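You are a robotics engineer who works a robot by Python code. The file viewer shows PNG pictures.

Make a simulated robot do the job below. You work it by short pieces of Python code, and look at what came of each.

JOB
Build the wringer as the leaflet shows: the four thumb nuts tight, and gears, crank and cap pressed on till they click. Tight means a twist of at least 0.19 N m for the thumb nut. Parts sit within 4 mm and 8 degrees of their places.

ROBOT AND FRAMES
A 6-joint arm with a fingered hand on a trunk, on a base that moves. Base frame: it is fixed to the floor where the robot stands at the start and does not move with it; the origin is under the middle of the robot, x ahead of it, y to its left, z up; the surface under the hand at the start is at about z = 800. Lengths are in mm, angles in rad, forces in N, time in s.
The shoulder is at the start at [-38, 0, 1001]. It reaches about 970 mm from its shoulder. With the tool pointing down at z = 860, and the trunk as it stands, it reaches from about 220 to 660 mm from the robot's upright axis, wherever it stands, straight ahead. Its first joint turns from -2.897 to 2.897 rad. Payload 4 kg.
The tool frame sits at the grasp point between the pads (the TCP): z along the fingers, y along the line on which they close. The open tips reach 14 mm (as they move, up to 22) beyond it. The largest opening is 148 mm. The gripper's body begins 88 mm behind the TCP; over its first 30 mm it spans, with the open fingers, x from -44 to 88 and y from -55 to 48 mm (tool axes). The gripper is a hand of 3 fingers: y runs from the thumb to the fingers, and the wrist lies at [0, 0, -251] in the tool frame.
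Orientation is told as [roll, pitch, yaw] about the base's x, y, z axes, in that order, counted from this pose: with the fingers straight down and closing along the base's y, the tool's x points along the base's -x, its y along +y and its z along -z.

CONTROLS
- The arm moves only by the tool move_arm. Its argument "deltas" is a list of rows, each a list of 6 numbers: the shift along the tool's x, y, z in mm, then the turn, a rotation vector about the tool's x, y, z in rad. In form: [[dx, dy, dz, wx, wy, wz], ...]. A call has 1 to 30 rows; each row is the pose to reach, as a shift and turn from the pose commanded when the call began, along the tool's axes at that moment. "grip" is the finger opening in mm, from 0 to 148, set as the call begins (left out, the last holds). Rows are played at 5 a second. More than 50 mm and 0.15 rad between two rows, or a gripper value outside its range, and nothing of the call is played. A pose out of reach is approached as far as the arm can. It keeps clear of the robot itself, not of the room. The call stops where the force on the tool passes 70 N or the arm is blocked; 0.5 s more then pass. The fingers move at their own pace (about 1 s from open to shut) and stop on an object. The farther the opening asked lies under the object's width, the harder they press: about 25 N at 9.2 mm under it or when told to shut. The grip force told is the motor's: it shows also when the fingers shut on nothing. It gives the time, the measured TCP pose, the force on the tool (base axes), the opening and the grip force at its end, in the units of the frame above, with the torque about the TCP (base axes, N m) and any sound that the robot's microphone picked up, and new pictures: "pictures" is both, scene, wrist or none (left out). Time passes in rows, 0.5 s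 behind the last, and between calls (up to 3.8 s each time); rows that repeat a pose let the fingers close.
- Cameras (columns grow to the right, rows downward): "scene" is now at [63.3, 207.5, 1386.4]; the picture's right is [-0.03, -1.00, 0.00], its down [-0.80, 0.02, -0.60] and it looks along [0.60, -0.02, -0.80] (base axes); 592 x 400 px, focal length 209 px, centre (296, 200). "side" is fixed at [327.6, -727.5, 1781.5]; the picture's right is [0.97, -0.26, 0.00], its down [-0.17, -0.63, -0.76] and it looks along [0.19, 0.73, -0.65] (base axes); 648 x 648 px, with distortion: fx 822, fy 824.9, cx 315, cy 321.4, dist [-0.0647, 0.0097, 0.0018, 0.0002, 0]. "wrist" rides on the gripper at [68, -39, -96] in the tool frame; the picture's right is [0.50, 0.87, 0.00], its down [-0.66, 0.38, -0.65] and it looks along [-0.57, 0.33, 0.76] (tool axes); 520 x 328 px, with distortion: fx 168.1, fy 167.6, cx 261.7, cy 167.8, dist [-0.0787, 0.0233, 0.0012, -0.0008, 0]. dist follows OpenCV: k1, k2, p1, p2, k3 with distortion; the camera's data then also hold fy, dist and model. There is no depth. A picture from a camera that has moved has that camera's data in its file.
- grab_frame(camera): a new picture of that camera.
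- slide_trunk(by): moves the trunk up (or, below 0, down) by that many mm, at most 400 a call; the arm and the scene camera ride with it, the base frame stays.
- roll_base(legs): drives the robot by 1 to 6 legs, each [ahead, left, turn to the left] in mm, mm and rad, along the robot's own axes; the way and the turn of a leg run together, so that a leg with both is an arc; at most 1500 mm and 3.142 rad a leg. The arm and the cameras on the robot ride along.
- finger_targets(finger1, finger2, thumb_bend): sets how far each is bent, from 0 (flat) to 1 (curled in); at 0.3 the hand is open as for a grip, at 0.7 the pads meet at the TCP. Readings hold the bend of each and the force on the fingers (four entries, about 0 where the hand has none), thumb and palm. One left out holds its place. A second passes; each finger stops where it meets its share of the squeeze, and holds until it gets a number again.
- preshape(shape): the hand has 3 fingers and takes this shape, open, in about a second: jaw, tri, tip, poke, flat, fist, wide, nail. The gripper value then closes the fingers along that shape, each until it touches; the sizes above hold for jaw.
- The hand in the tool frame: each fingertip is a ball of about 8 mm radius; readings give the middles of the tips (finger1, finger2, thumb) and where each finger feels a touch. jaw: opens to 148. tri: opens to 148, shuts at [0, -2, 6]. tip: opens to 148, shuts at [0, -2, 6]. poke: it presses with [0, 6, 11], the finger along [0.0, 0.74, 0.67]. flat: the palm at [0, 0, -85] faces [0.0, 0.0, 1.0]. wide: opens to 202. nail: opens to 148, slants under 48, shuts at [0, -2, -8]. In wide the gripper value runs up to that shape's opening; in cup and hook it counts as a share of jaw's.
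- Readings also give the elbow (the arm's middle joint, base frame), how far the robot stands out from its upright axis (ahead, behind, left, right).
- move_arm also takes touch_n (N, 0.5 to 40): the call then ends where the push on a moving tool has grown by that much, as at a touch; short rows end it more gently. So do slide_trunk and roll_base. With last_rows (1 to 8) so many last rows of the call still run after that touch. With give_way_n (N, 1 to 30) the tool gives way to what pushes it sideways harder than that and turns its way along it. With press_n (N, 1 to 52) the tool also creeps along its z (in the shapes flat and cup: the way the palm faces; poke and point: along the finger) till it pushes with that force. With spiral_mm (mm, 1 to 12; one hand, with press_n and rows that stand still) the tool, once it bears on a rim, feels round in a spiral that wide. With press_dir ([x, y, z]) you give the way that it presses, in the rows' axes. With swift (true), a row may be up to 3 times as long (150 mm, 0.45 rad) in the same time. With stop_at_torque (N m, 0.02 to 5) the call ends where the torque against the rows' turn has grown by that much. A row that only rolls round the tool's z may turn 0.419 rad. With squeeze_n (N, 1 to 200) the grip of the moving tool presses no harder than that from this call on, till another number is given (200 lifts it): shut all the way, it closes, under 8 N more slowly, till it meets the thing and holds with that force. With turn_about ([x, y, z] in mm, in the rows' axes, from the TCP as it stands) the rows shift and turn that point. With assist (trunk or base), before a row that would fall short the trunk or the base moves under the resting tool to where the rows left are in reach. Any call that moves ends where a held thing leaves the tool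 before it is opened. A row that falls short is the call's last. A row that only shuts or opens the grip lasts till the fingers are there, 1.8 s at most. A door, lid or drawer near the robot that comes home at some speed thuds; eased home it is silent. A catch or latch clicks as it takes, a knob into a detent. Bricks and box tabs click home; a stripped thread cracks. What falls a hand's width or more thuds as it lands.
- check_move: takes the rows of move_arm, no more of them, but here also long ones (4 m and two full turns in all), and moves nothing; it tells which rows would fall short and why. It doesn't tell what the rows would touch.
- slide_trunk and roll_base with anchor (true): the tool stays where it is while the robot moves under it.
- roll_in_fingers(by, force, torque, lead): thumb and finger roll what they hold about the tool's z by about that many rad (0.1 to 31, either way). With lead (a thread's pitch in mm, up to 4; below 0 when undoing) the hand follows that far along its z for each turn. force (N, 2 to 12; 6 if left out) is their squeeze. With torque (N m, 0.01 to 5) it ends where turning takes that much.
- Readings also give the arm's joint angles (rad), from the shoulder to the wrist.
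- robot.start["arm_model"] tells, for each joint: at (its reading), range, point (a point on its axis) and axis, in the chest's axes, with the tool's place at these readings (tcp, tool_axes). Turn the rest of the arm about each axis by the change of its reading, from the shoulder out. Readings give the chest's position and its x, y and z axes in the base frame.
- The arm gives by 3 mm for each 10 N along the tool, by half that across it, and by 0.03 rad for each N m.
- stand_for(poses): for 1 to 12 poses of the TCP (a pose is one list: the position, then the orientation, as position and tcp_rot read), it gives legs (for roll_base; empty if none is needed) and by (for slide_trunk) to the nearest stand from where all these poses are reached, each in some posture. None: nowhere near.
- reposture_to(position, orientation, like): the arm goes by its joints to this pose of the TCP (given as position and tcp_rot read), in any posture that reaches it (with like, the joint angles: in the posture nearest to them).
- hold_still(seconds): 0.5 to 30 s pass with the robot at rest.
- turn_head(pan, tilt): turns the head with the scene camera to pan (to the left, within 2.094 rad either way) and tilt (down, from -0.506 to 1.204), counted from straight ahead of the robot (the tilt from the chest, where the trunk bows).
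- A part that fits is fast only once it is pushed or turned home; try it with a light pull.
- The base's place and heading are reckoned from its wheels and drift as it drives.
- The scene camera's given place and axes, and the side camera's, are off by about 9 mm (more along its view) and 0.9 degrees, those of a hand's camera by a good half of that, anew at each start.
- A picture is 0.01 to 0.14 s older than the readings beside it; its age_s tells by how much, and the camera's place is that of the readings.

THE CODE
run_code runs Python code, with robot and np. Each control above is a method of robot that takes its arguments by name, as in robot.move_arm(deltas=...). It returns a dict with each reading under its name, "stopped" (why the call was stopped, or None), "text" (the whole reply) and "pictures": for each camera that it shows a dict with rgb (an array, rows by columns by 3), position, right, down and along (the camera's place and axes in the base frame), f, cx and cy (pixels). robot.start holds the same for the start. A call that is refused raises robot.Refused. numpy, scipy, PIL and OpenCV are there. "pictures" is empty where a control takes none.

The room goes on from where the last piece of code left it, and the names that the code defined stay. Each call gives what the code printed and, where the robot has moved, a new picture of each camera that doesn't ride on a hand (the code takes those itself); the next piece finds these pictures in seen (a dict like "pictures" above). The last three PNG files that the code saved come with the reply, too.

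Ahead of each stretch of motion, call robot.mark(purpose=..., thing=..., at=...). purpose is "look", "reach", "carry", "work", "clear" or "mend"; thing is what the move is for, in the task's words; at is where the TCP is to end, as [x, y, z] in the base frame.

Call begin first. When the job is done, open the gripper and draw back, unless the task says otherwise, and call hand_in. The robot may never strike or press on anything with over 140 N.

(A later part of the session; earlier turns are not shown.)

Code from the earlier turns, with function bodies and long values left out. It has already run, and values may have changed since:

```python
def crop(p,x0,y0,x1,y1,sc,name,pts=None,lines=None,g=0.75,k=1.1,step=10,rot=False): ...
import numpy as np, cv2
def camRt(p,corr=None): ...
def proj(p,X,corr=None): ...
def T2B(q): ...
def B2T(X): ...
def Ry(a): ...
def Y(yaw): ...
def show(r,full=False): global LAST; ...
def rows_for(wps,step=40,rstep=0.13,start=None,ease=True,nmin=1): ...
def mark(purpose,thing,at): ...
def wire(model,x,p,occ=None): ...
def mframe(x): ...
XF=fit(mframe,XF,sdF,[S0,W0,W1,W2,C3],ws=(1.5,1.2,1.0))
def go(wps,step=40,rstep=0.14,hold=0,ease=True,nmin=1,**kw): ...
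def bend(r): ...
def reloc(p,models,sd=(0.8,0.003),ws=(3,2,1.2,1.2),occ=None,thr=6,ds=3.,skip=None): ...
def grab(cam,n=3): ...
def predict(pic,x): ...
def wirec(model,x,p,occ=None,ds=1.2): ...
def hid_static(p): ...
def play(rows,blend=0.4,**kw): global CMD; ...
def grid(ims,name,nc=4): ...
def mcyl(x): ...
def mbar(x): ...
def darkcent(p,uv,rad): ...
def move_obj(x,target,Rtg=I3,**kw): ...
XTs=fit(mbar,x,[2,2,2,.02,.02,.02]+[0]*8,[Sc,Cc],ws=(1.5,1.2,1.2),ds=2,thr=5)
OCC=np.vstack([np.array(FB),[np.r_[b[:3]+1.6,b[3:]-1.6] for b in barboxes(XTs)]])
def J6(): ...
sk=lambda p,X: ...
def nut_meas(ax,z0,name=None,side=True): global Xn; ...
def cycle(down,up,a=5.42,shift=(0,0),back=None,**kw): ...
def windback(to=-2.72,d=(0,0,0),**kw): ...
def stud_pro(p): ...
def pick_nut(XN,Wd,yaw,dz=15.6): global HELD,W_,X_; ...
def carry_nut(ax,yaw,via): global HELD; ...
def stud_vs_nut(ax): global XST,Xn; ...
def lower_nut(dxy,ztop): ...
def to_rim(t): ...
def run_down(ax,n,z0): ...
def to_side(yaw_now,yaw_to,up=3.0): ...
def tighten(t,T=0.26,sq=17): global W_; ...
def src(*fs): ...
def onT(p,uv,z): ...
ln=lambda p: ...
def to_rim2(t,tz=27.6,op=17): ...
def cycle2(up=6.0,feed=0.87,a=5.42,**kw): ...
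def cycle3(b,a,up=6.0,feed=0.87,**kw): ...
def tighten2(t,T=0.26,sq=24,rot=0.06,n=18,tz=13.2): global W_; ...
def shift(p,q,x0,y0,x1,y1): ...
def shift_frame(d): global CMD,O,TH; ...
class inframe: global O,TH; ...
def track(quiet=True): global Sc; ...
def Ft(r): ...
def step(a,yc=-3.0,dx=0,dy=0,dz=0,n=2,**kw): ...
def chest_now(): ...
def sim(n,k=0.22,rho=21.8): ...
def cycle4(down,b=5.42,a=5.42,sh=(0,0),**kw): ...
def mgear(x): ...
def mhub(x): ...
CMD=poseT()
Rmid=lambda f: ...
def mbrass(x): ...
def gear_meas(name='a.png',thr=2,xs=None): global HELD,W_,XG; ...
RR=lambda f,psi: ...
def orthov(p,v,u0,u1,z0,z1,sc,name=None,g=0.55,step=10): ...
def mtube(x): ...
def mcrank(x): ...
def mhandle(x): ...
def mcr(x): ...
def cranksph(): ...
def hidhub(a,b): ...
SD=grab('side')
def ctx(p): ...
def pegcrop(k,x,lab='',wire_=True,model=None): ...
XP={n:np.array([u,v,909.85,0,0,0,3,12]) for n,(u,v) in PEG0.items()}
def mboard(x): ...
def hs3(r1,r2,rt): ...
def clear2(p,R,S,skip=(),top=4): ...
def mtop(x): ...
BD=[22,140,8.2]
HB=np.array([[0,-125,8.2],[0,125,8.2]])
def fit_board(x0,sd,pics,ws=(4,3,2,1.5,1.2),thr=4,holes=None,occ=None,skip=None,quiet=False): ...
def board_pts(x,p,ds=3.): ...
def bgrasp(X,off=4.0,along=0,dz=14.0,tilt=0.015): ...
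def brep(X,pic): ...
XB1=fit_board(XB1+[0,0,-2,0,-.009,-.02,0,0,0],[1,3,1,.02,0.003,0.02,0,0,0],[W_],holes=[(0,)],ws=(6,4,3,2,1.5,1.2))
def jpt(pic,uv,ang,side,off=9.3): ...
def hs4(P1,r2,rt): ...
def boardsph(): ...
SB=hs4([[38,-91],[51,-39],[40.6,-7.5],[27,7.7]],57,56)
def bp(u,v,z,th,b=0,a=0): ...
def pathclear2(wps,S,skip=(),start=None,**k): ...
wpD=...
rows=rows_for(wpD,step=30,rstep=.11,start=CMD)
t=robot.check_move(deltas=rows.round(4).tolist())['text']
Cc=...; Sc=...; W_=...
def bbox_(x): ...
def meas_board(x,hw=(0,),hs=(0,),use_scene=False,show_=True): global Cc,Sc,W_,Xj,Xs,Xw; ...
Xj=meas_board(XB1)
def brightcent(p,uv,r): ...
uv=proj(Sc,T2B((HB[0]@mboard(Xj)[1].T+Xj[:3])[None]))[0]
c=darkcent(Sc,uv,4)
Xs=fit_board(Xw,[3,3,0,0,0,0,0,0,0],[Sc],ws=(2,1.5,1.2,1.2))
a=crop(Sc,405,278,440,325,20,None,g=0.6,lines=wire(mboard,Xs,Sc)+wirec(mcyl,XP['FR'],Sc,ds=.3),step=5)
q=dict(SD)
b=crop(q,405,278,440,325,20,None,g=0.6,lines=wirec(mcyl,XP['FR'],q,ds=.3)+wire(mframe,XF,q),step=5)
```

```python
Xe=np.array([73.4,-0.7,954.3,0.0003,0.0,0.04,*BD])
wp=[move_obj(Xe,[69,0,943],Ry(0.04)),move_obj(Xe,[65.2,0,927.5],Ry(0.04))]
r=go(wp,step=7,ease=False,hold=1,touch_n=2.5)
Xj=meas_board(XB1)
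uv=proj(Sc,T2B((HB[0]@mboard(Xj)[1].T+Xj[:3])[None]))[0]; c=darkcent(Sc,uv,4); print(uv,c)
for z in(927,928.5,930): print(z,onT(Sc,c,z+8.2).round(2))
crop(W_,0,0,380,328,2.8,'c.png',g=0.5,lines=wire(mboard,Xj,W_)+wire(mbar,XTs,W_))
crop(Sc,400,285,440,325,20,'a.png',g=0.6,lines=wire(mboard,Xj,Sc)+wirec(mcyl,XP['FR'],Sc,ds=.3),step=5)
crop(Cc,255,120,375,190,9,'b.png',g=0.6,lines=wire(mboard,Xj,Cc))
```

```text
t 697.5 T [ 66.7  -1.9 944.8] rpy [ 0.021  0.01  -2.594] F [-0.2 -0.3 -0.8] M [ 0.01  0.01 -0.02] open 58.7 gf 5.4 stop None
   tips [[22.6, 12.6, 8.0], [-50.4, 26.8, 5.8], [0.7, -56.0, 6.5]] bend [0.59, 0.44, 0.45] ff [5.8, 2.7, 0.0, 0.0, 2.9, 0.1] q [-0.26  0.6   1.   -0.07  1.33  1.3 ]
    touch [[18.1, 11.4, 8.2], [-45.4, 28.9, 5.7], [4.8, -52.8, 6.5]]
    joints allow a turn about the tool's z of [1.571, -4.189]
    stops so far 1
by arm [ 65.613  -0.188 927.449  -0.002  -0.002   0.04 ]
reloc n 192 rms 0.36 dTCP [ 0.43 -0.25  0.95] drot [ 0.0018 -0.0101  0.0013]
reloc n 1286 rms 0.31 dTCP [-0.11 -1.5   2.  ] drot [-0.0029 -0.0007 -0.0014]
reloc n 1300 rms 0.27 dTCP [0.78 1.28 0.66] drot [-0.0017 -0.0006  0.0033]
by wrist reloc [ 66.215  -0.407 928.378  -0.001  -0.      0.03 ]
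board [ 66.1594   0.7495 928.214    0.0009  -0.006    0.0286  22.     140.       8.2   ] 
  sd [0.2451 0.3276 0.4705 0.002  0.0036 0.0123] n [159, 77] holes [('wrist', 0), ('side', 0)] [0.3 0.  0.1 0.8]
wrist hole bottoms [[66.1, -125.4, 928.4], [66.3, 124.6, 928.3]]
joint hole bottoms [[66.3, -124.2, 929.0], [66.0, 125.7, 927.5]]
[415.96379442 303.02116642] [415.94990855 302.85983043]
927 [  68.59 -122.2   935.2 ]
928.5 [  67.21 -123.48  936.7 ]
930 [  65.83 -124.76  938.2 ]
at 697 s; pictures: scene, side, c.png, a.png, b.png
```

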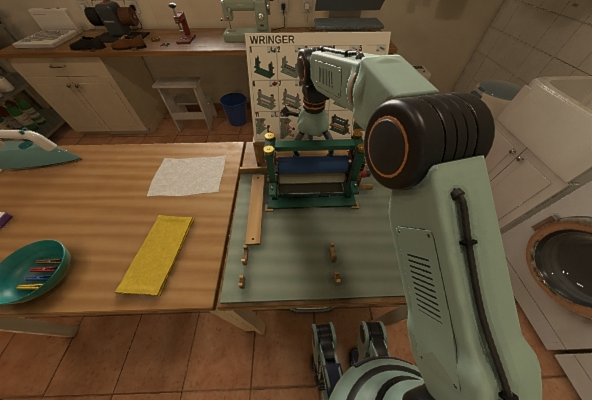

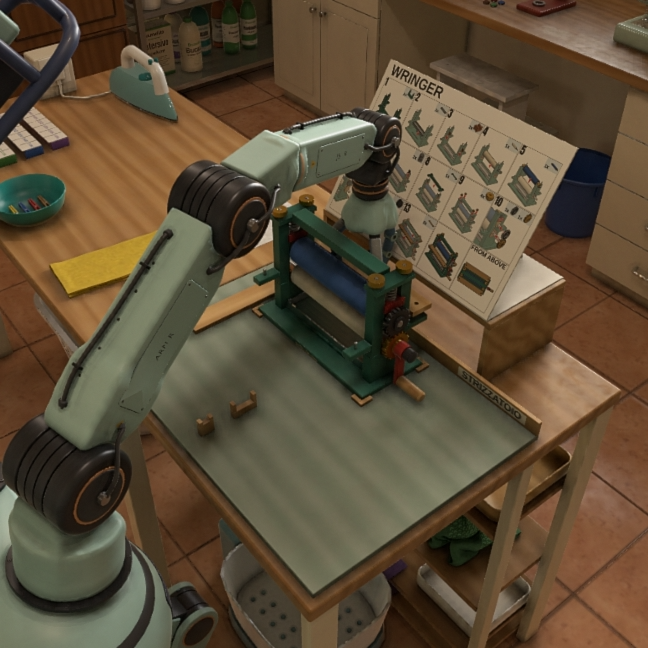

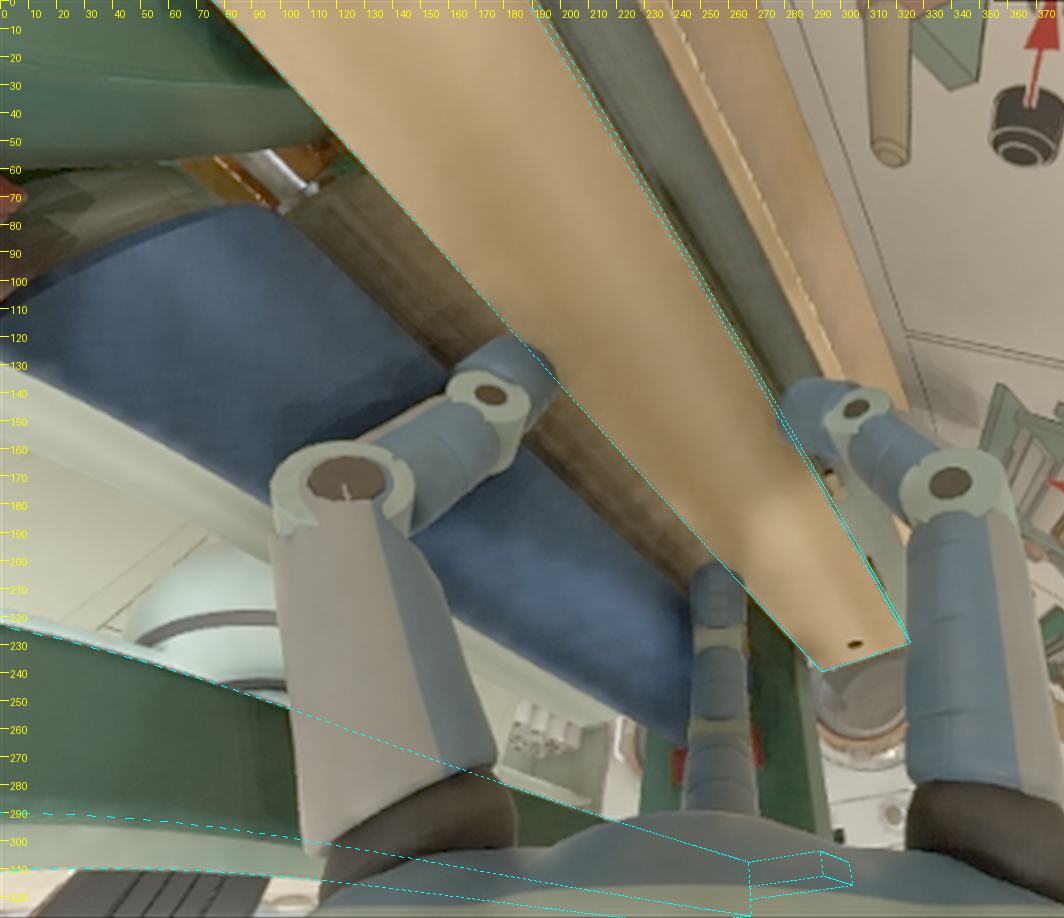

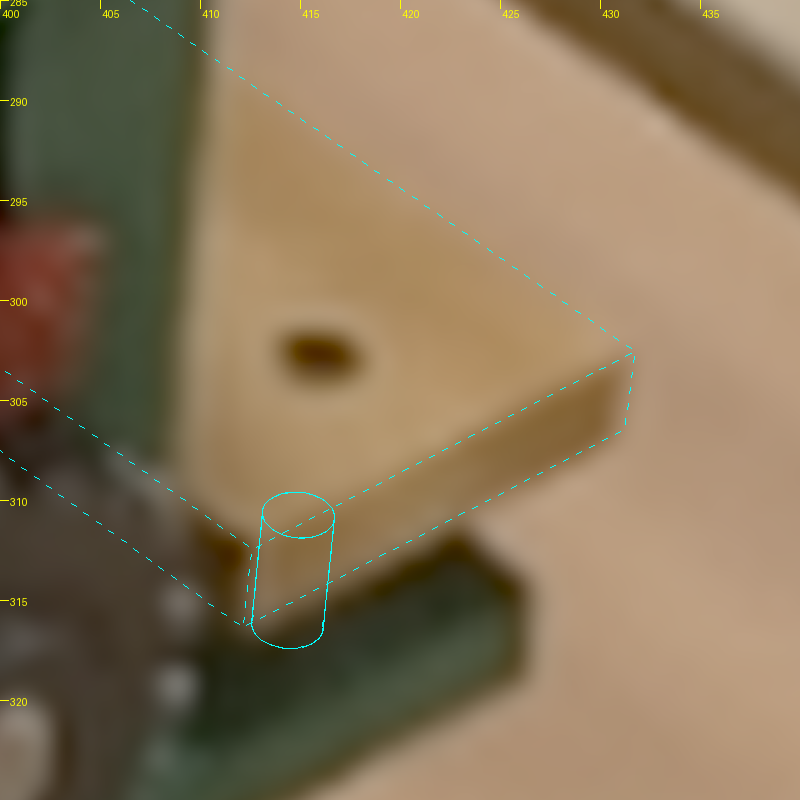

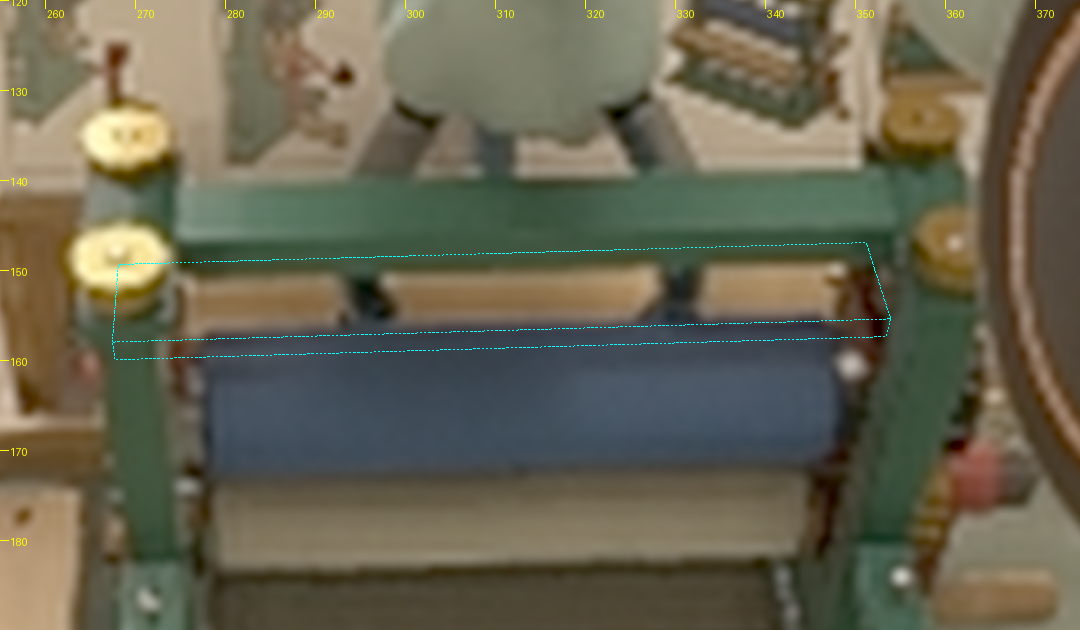

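```python
R=CMD[1]
r=play([np.r_[R.T@np.array(d),0,0,0] for d in [(-.6,-.2,-1.5),(-.9,-.3,-3.2),(-.9,-.3,-5),(-.9,-.3,-6.7),(-.9,-.3,-8.4),(-.9,-.3,-10),(-.9,-.3,-11.5),(-.9,-.3,-11.5)]],touch_n=1.8)
Xj=meas_board(XB1)
crop(W_,100,60,380,328,3.5,'c.png',g=0.5,lines=wire(mboard,Xw,W_))
crop(Sc,400,285,440,325,20,'a.png',g=0.6,lines=wire(mboard,Xj,Sc)+wirec(mcyl,XP['FR'],Sc,ds=.3),step=5)
```

```text
t 699.0 T [ 66.1  -1.5 939.2] rpy [ 0.022  0.01  -2.594] F [-0.4 -1.1 -1.9] M [-0.03 -0.03  0.04] open 58.7 gf 6.4 stop stopped in row 5: the force on the tool changed by as much as was asked; the commanded pose now lies on the row's line, as far along as the tool got
   tips [[21.8, 13.7, 7.8], [-50.4, 26.8, 5.8], [0.7, -56.0, 6.5]] bend [0.6, 0.44, 0.45] ff [6.1, 3.2, 0.0, 0.0, 3.1, 0.0] q [-0.26  0.6   1.02 -0.07  1.32  1.3 ]
    touch [[17.1, 11.2, 7.8], [-45.3, 28.4, 6.1], [4.7, -52.9, 6.2]]
    joints allow a turn about the tool's z of [1.571, -4.189]
    stops so far 1
    stopped in row 5 the force on the tool changed by as much as was asked; the commanded pose now lies on the row's line, as far along as the tool got
by arm [ 64.419  -0.068 923.504  -0.003  -0.002   0.042]
reloc n 183 rms 0.42 dTCP [ 0.8  -0.5   0.54] drot [-0.0055 -0.0119  0.0037]
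reloc n 1316 rms 0.32 dTCP [-0.45 -1.92  2.68] drot [-0.0032 -0.0011 -0.0015]
reloc n 1298 rms 0.26 dTCP [0.62 1.33 1.16] drot [-0.0022 -0.0004  0.0034]
by wrist reloc [ 65.416  -0.667 924.017   0.     -0.008   0.03 ]
board [ 65.2644   0.0789 923.7345   0.0015  -0.0146   0.0295  22.     140.       8.2   ] 
  sd [0.2401 0.3487 0.4626 0.002  0.0036 0.012 ] n [163, 76] holes [('wrist', 0), ('side', 0)] [ 0.1 -0.   0.8  0.5]
wrist hole bottoms [[65.4, -125.7, 925.0], [65.4, 124.3, 923.1]]
joint hole bottoms [[65.4, -124.9, 925.6], [65.1, 125.1, 921.9]]
at 699 s; pictures: scene, side, c.png, a.png
```

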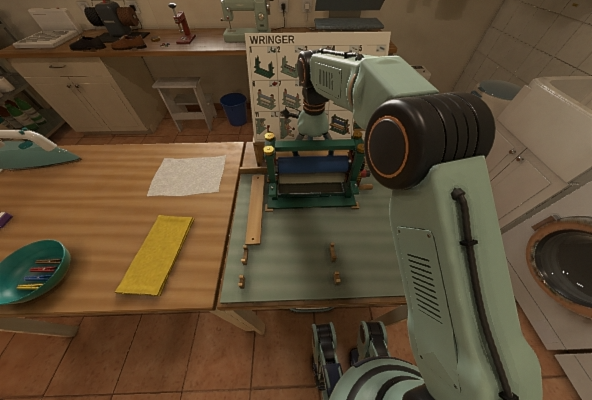

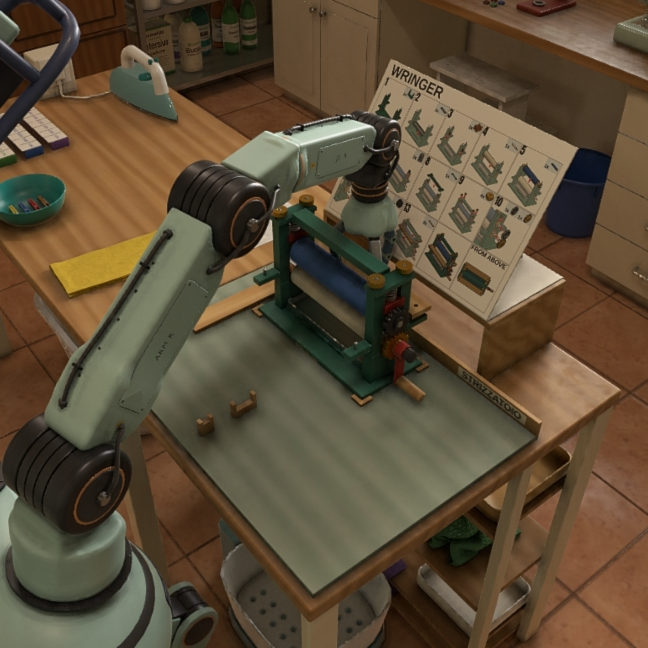

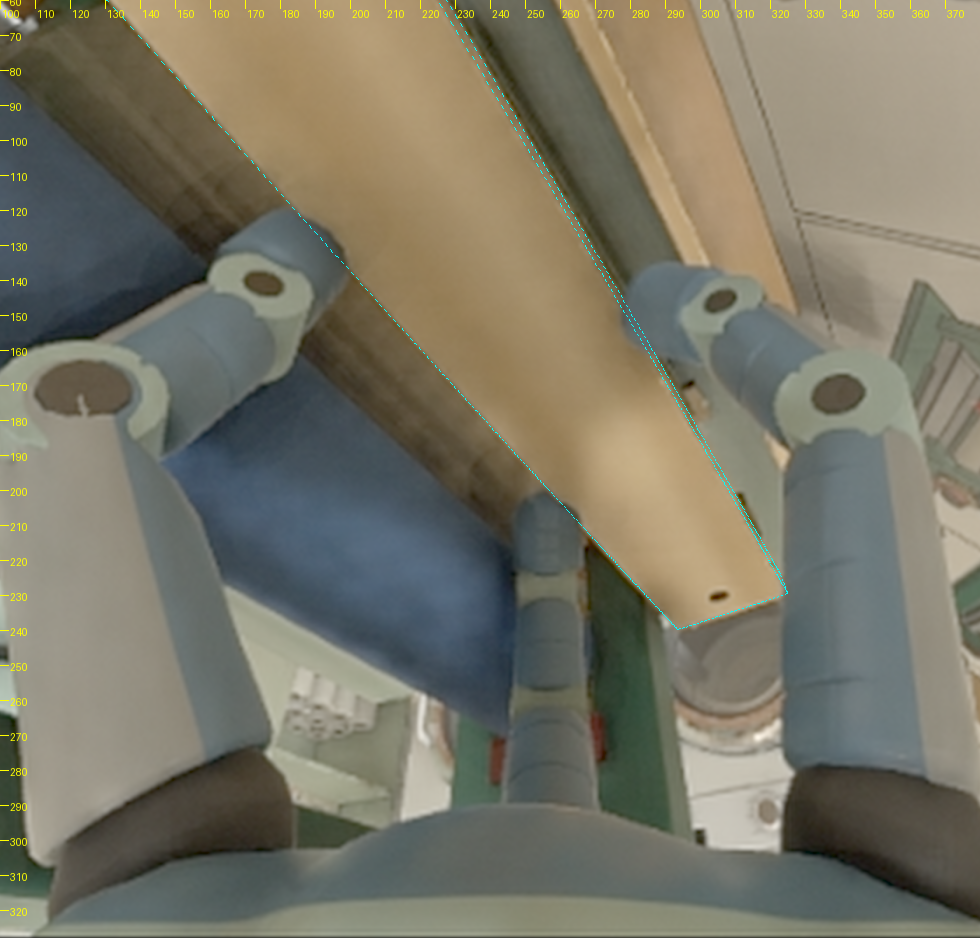

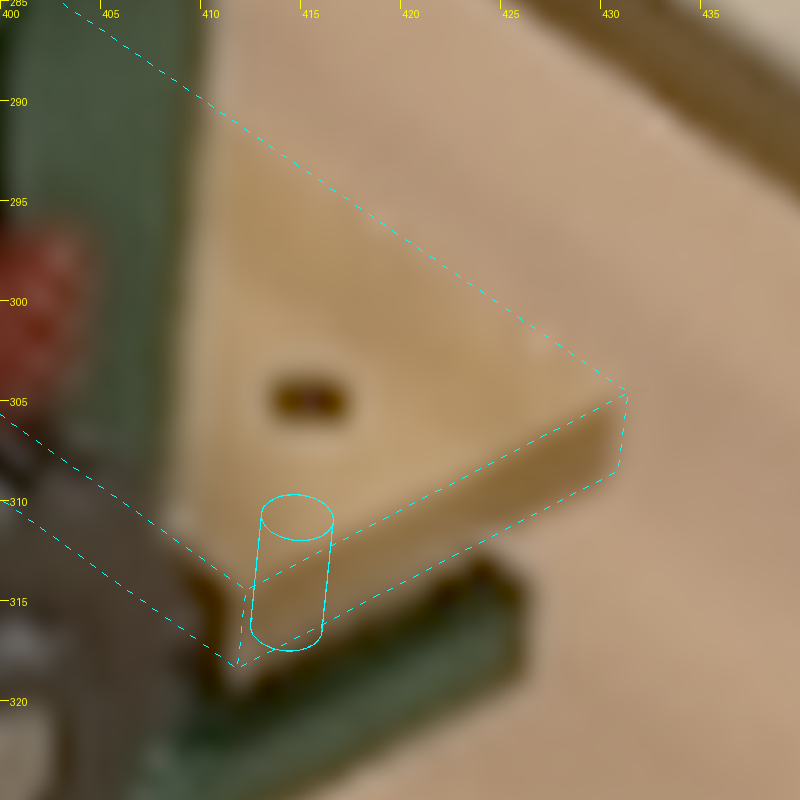

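```python
R=CMD[1]
r=play([np.r_[R.T@np.array(d),0,0,0] for d in [(0,0,-1.2),(0,0,-2.4),(0,0,-3.6),(0,0,-4.8),(0,0,-4.8),(0,0,-4.8)]],touch_n=3)
Xj=meas_board(XB1)
crop(W_,100,60,380,328,3.5,'c.png',g=0.5,lines=wire(mboard,Xw,W_))
crop(Sc,400,285,440,325,20,'a.png',g=0.6,lines=wire(mboard,Xj,Sc)+wirec(mcyl,XP['FR'],Sc,ds=.3),step=5)
```

```text
t 700.3 T [ 67.3  -2.7 935.2] rpy [ 0.022  0.009 -2.595] F [ 0.2 -0.3 -0.7] M [-0.04  0.01  0.04] open 58.7 gf 6.6 stop None
   tips [[21.8, 13.7, 7.8], [-51.4, 25.1, 5.7], [0.7, -56.0, 6.5]] bend [0.6, 0.44, 0.45] ff [6.2, 3.6, 0.0, 0.0, 3.1, 0.1] q [-0.26  0.61  1.02 -0.07  1.31  1.3 ]
    mean force [0.33, -0.13, -0.38]
    touch [[18.5, 11.3, 8.0], [-45.1, 29.1, 6.6], [4.6, -53.0, 6.2]]
    joints allow a turn about the tool's z of [1.571, -4.189]
    stops so far 1
by arm [ 65.02   -0.677 918.501  -0.002  -0.002   0.044]
reloc n 174 rms 0.33 dTCP [ 0.52 -0.33  1.23] drot [-0.0005 -0.0032 -0.0013]
reloc n 1306 rms 0.32 dTCP [-0.5  -2.03  2.75] drot [-0.0035 -0.0011 -0.0017]
reloc n 1290 rms 0.26 dTCP [0.73 1.39 1.  ] drot [-0.0021  0.      0.0034]
by wrist reloc [ 65.594  -1.008 919.722  -0.003  -0.003   0.041]
board [ 65.5386  -0.1928 919.887   -0.0036  -0.0075   0.0311  22.     140.       8.2   ] 
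  sd [0.2695 0.3434 0.5034 0.0021 0.0038 0.0156] n [167, 78] holes [('wrist', 0), ('side', 0)] [ 0.4  0.6 -0.   1.2]
wrist hole bottoms [[65.2, -126.0, 920.1], [66.0, 124.0, 919.4]]
joint hole bottoms [[65.1, -125.2, 920.8], [66.0, 124.8, 918.9]]
at 700 s; pictures: scene, side, c.png, a.png
```

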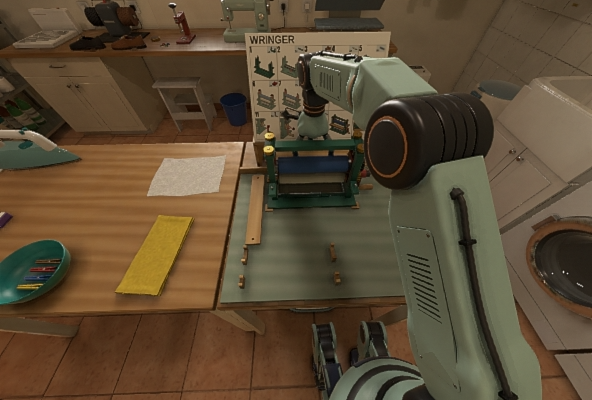

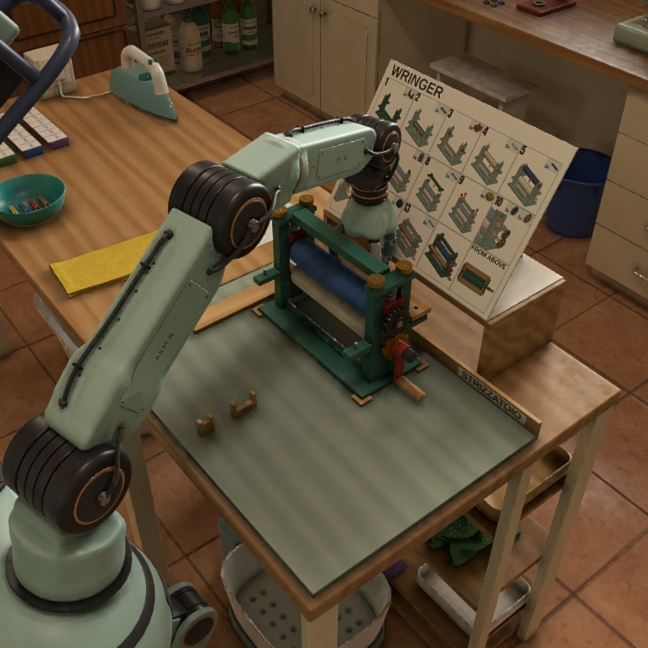

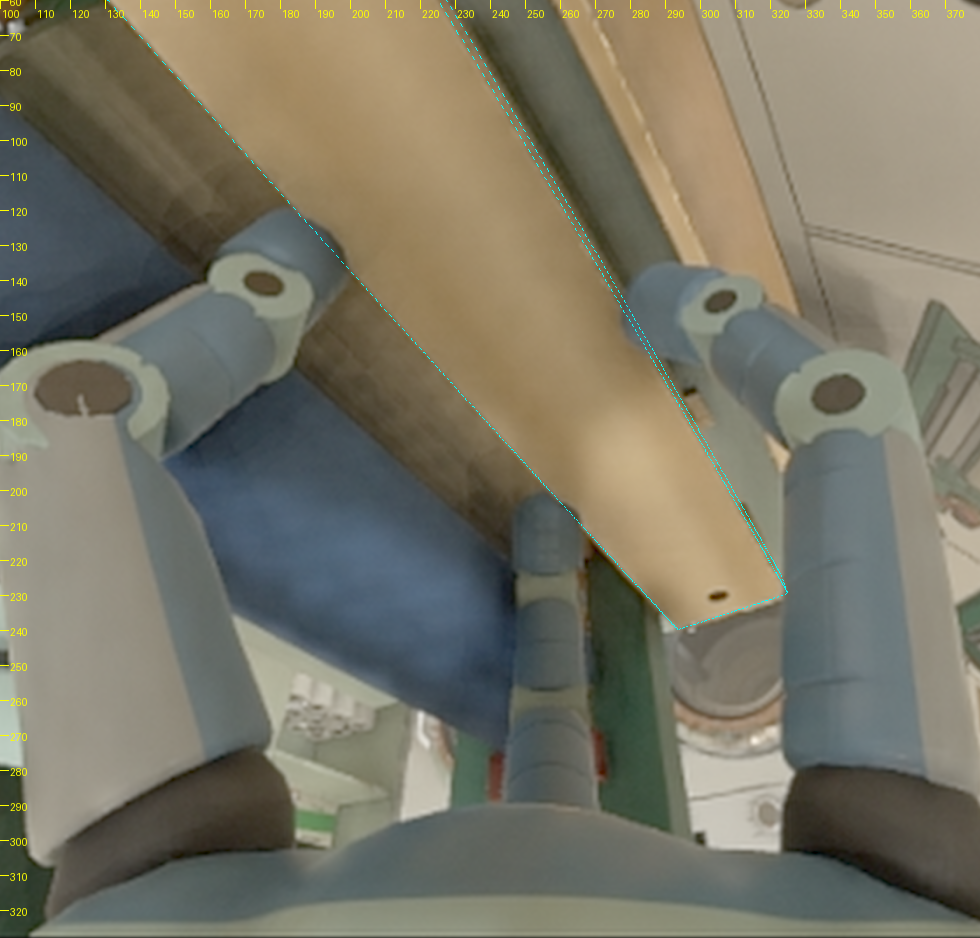

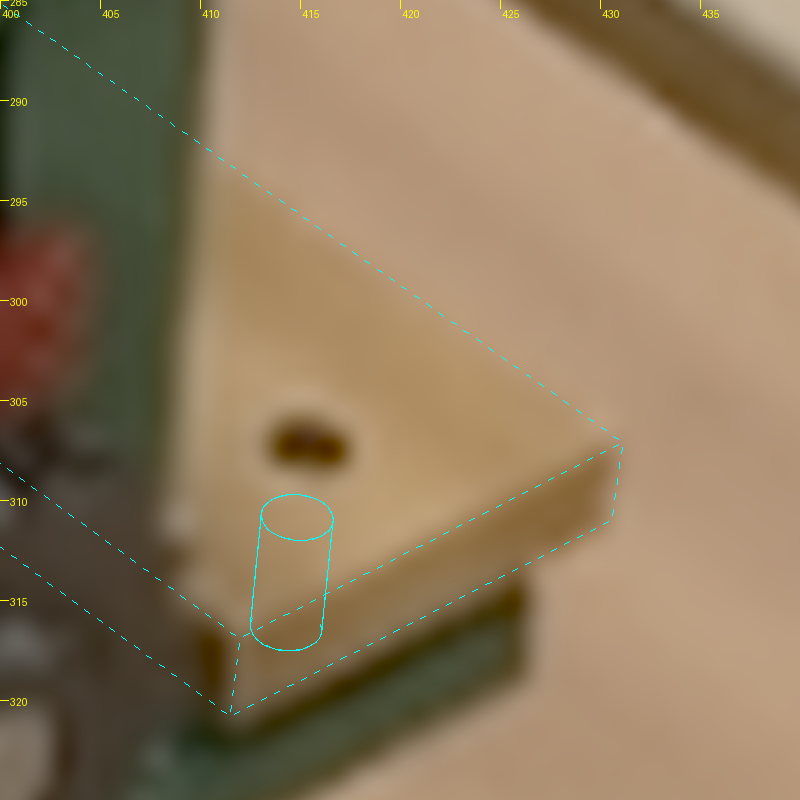

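```python
R=CMD[1]
r=play([np.r_[R.T@np.array(d),0,0,0] for d in [(0,0,-1.7),(0,0,-3.4)]],touch_n=3)
mark('clear','board',[80,0,1060])
r=show(robot.finger_targets(finger1=bend(29.5),finger2=bend(64.5),thumb_bend=bend(64.5)))
W_=grab('wrist'); Sc=grab('side'); Sc['adj']=SD['adj'].copy(); XBk=np.array([65,0,909.85,0,0,0,*BD])
crop(W_,100,60,380,328,3.5,'c.png',g=0.5,lines=wire(mboard,XBk,W_))
crop(Sc,400,285,440,325,20,'a.png',g=0.6,lines=wire(mboard,XBk,Sc)+wirec(mcyl,XP['FR'],Sc,ds=.3),step=5)
```

```text
t 701.0 T [ 69.   -1.4 932.7] rpy [ 0.022  0.009 -2.595] F [ 0.8  0.1 -1.2] M [0.01 0.03 0.01] open 58.7 gf 6.5 stop None
   tips [[21.8, 13.7, 7.8], [-51.4, 25.1, 5.7], [0.7, -56.0, 6.5]] bend [0.6, 0.44, 0.45] ff [6.0, 3.3, 0.1, 0.0, 3.2, 0.0] q [-0.26  0.61  1.03 -0.07  1.3   1.3 ]
    touch [[18.5, 11.0, 7.5], [-45.1, 30.0, 6.8], [5.3, -53.0, 6.2]]
    joints allow a turn about the tool's z of [1.571, -4.189]
    stops so far 1
t 702.2 T [ 69.   -1.7 932.5] rpy [ 0.017  0.012 -2.596] F [ 9.5 -0.5  1.9] M [0.07 0.2  0.  ] open 75.1 gf 3.8 stop None
   tips [[22.4, 13.9, 9.4], [-56.9, 28.3, 6.4], [-0.3, -73.0, 6.2]] bend [0.59, 0.4, 0.38] ff [0.0, 4.2, 0.0, 0.0, 4.4, 0.0] q [-0.26  0.61  1.02 -0.07  1.3   1.29]
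    mean force [5.27, 2.54, 0.68]
    touch [None, [-70.6, 28.2, -16.5], [-6.5, -73.9, -17.7]]
    stops so far 1
at 702 s; pictures: scene, side, c.png, a.png
```

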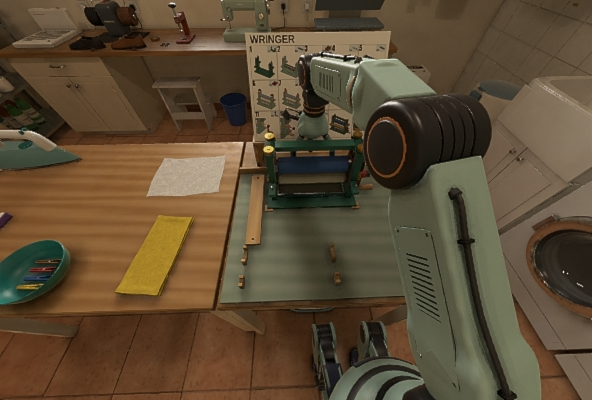

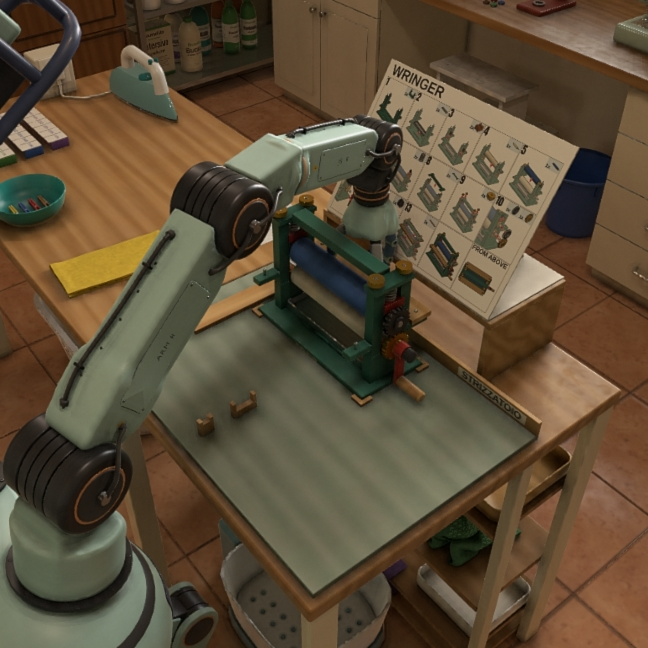

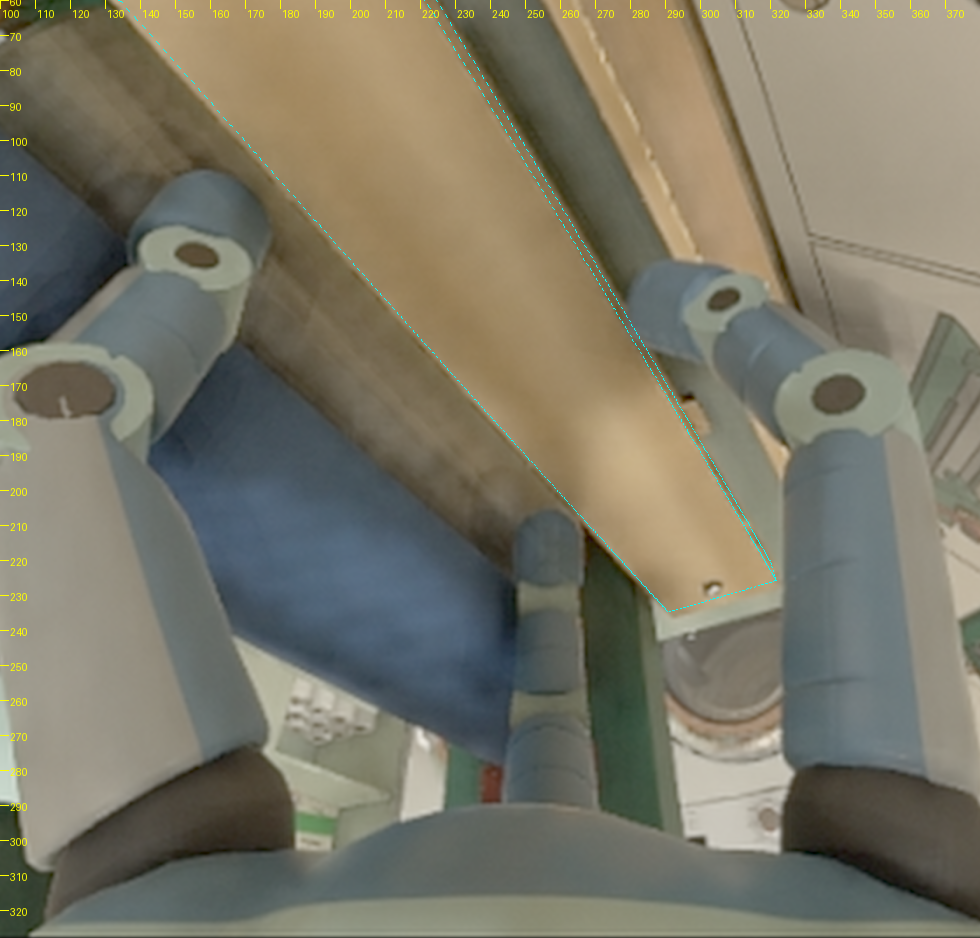

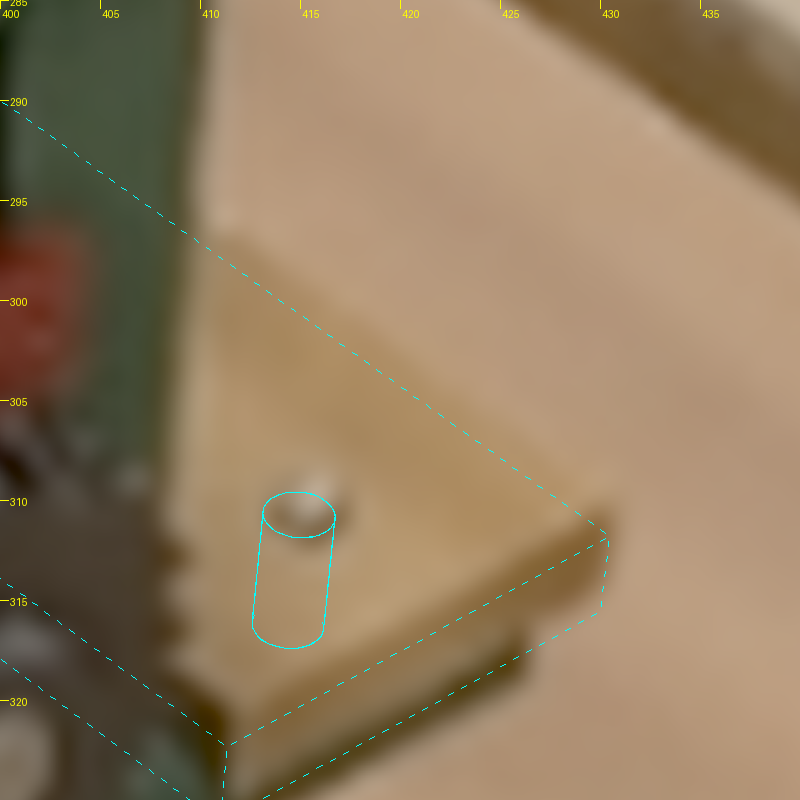

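```python
r=show(robot.finger_targets(finger2=0.45,thumb_bend=0.46))
W_=grab('wrist'); Sc=grab('side')
occ=np.vstack([np.array(OCC),bbox_(XBk).reshape(1,6)])
reloc(Sc,[mframe(XF),mbar(XTs)],sd=(2,0.004),ws=(2,1.5,1.2),skip=hid_static(Sc),occ=occ)
reloc(W_,[mframe(XF),mbar(XTs)],sd=(2,0.004),ws=(4,3,2,1.2,1.2),skip=hid_static(W_),occ=occ)
Xj=fit_board(XBk,[1,1,3,.005,.02,.02,0,0,0],[W_,Sc],ws=(3,2,1.5,1.2,1.2))
crop(W_,0,0,380,328,2.8,'c.png',g=0.5,lines=wire(mboard,XBk,W_))
crop(Sc,400,285,440,335,20,'a.png',g=0.6,lines=wire(mboard,XBk,Sc)+wirec(mcyl,XP['FR'],Sc,ds=.3),step=5)
```

```text
t 703.4 T [ 65.4  -2.1 933. ] rpy [ 0.021  0.009 -2.601] F [-2.3 -0.6  1.9] M [ 0.01 -0.01 -0.17] open 56.3 gf 3.7 stop None
   tips [[23.7, 14.5, 7.1], [-44.2, 27.2, 6.0], [-0.6, -52.9, 6.8]] bend [0.59, 0.46, 0.48] ff [3.0, 4.4, 0.1, 0.0, 0.6, 0.0] q [-0.26  0.61  1.03 -0.07  1.3   1.3 ]
    mean force [-0.02, -0.67, 1.15]
    touch [[19.5, 12.3, 12.0], [-43.7, 30.4, 14.0], [6.1, -49.8, 9.7]]
    stops so far 1
reloc n 1300 rms 0.32 dTCP [-0.52 -2.03  2.76] drot [-0.0035 -0.001  -0.0017]
reloc n 100 rms 0.26 dTCP [ 0.57  1.18 -0.13] drot [0.0004 0.0003 0.0013]
board [ 66.1711   0.34   911.9454   0.0019  -0.0029   0.0004  22.     140.       8.2   ] 
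  sd [0.2727 0.4464 0.5358 0.0022 0.004  0.0141] n [155, 82] holes [] []
at 703 s; pictures: scene, side, c.png, a.png
```

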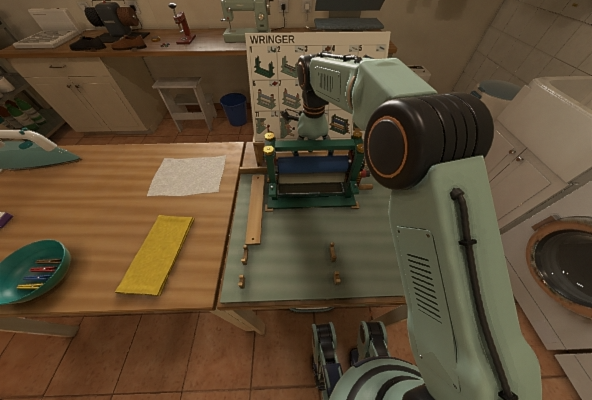

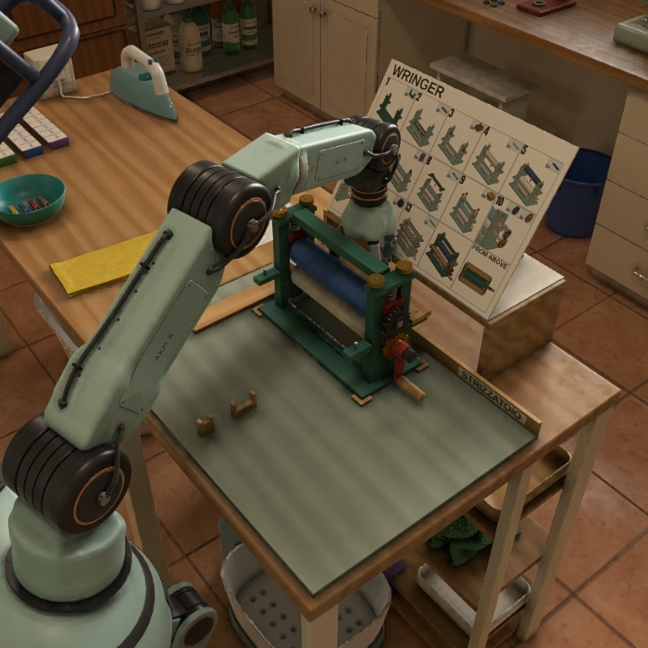

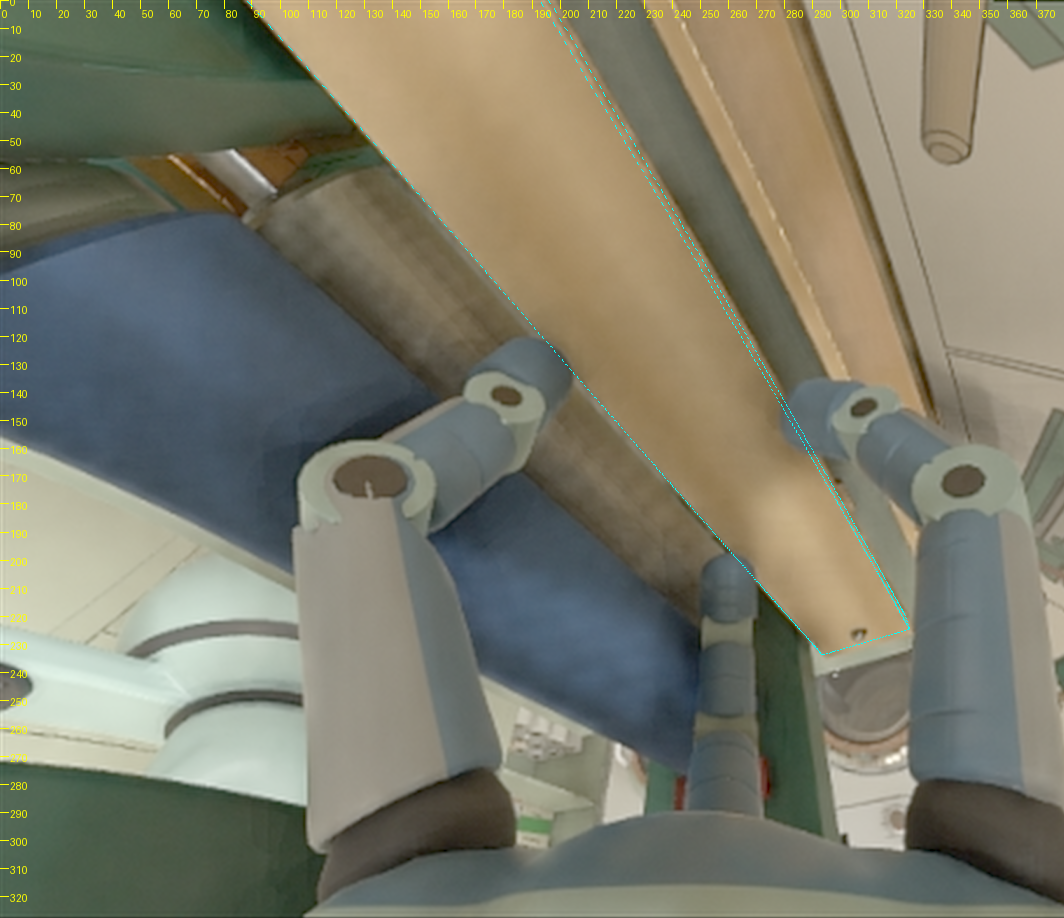

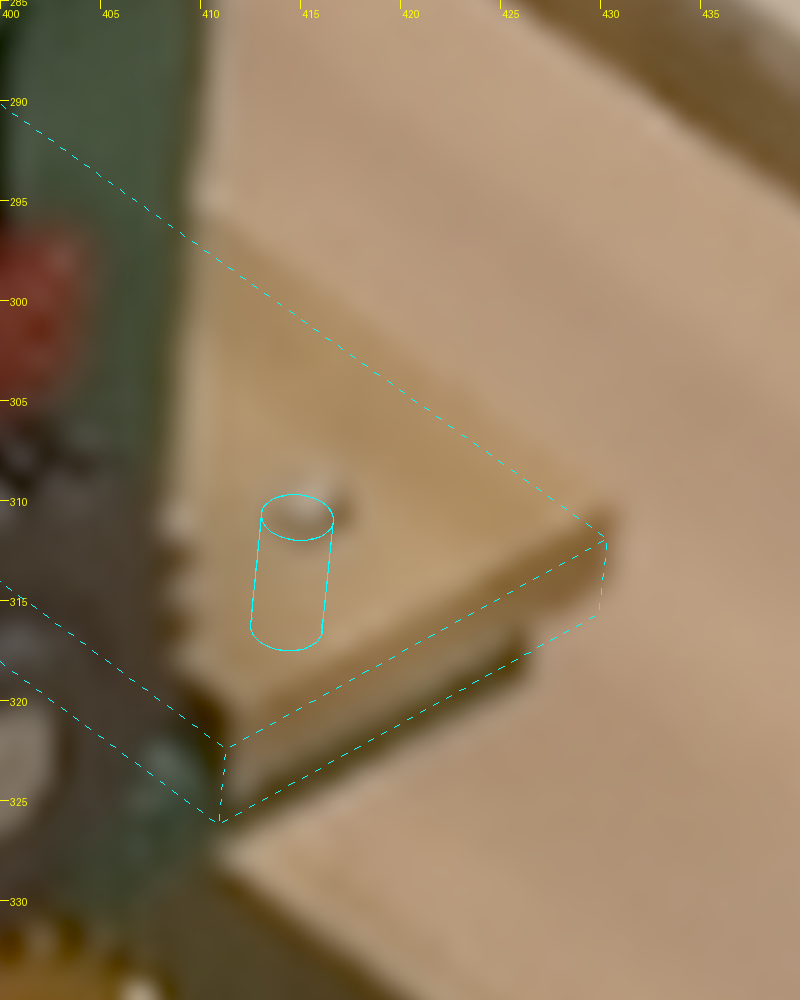

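```python
R=CMD[1]
r=play([np.r_[R.T@np.array(d),0,0,0] for d in [(0,0,2),(0.3,0,4.5),(0.8,0,7.5)]])
W_=grab('wrist'); Sc2_=grab('side'); Sc2_['adj']=Sc['adj'].copy()
crop(Sc2_,400,285,440,335,20,'a.png',g=0.6,lines=wire(mboard,XBk,Sc2_)+wirec(mcyl,XP['FR'],Sc2_,ds=.3),step=5)
```

```text
t 704.4 T [ 63.7  -1.3 934.9] rpy [ 0.022  0.008 -2.602] F [-1.7 -0.7  2.5] M [-0.12  0.08 -0.05] open 57.1 gf 1.0 stop stopped in row 3: the held thing left the tool; the commanded pose is now the measured one
   tips [[24.2, 15.0, 7.5], [-40.3, 27.3, 4.4], [-0.6, -52.9, 6.8]] bend [0.58, 0.48, 0.48] ff [0.1, 2.7, 0.0, 0.1, 0.0, 0.1] q [-0.26  0.6   1.03 -0.07  1.3   1.3 ]
    touch [None, [-41.0, 27.6, 14.4], None]
    joints allow a turn about the tool's z of [1.571, -4.189]
    stops so far 1
    stopped in row 3 the held thing left the tool; the commanded pose is now the measured one
at 704 s; pictures: scene, side, a.png
```

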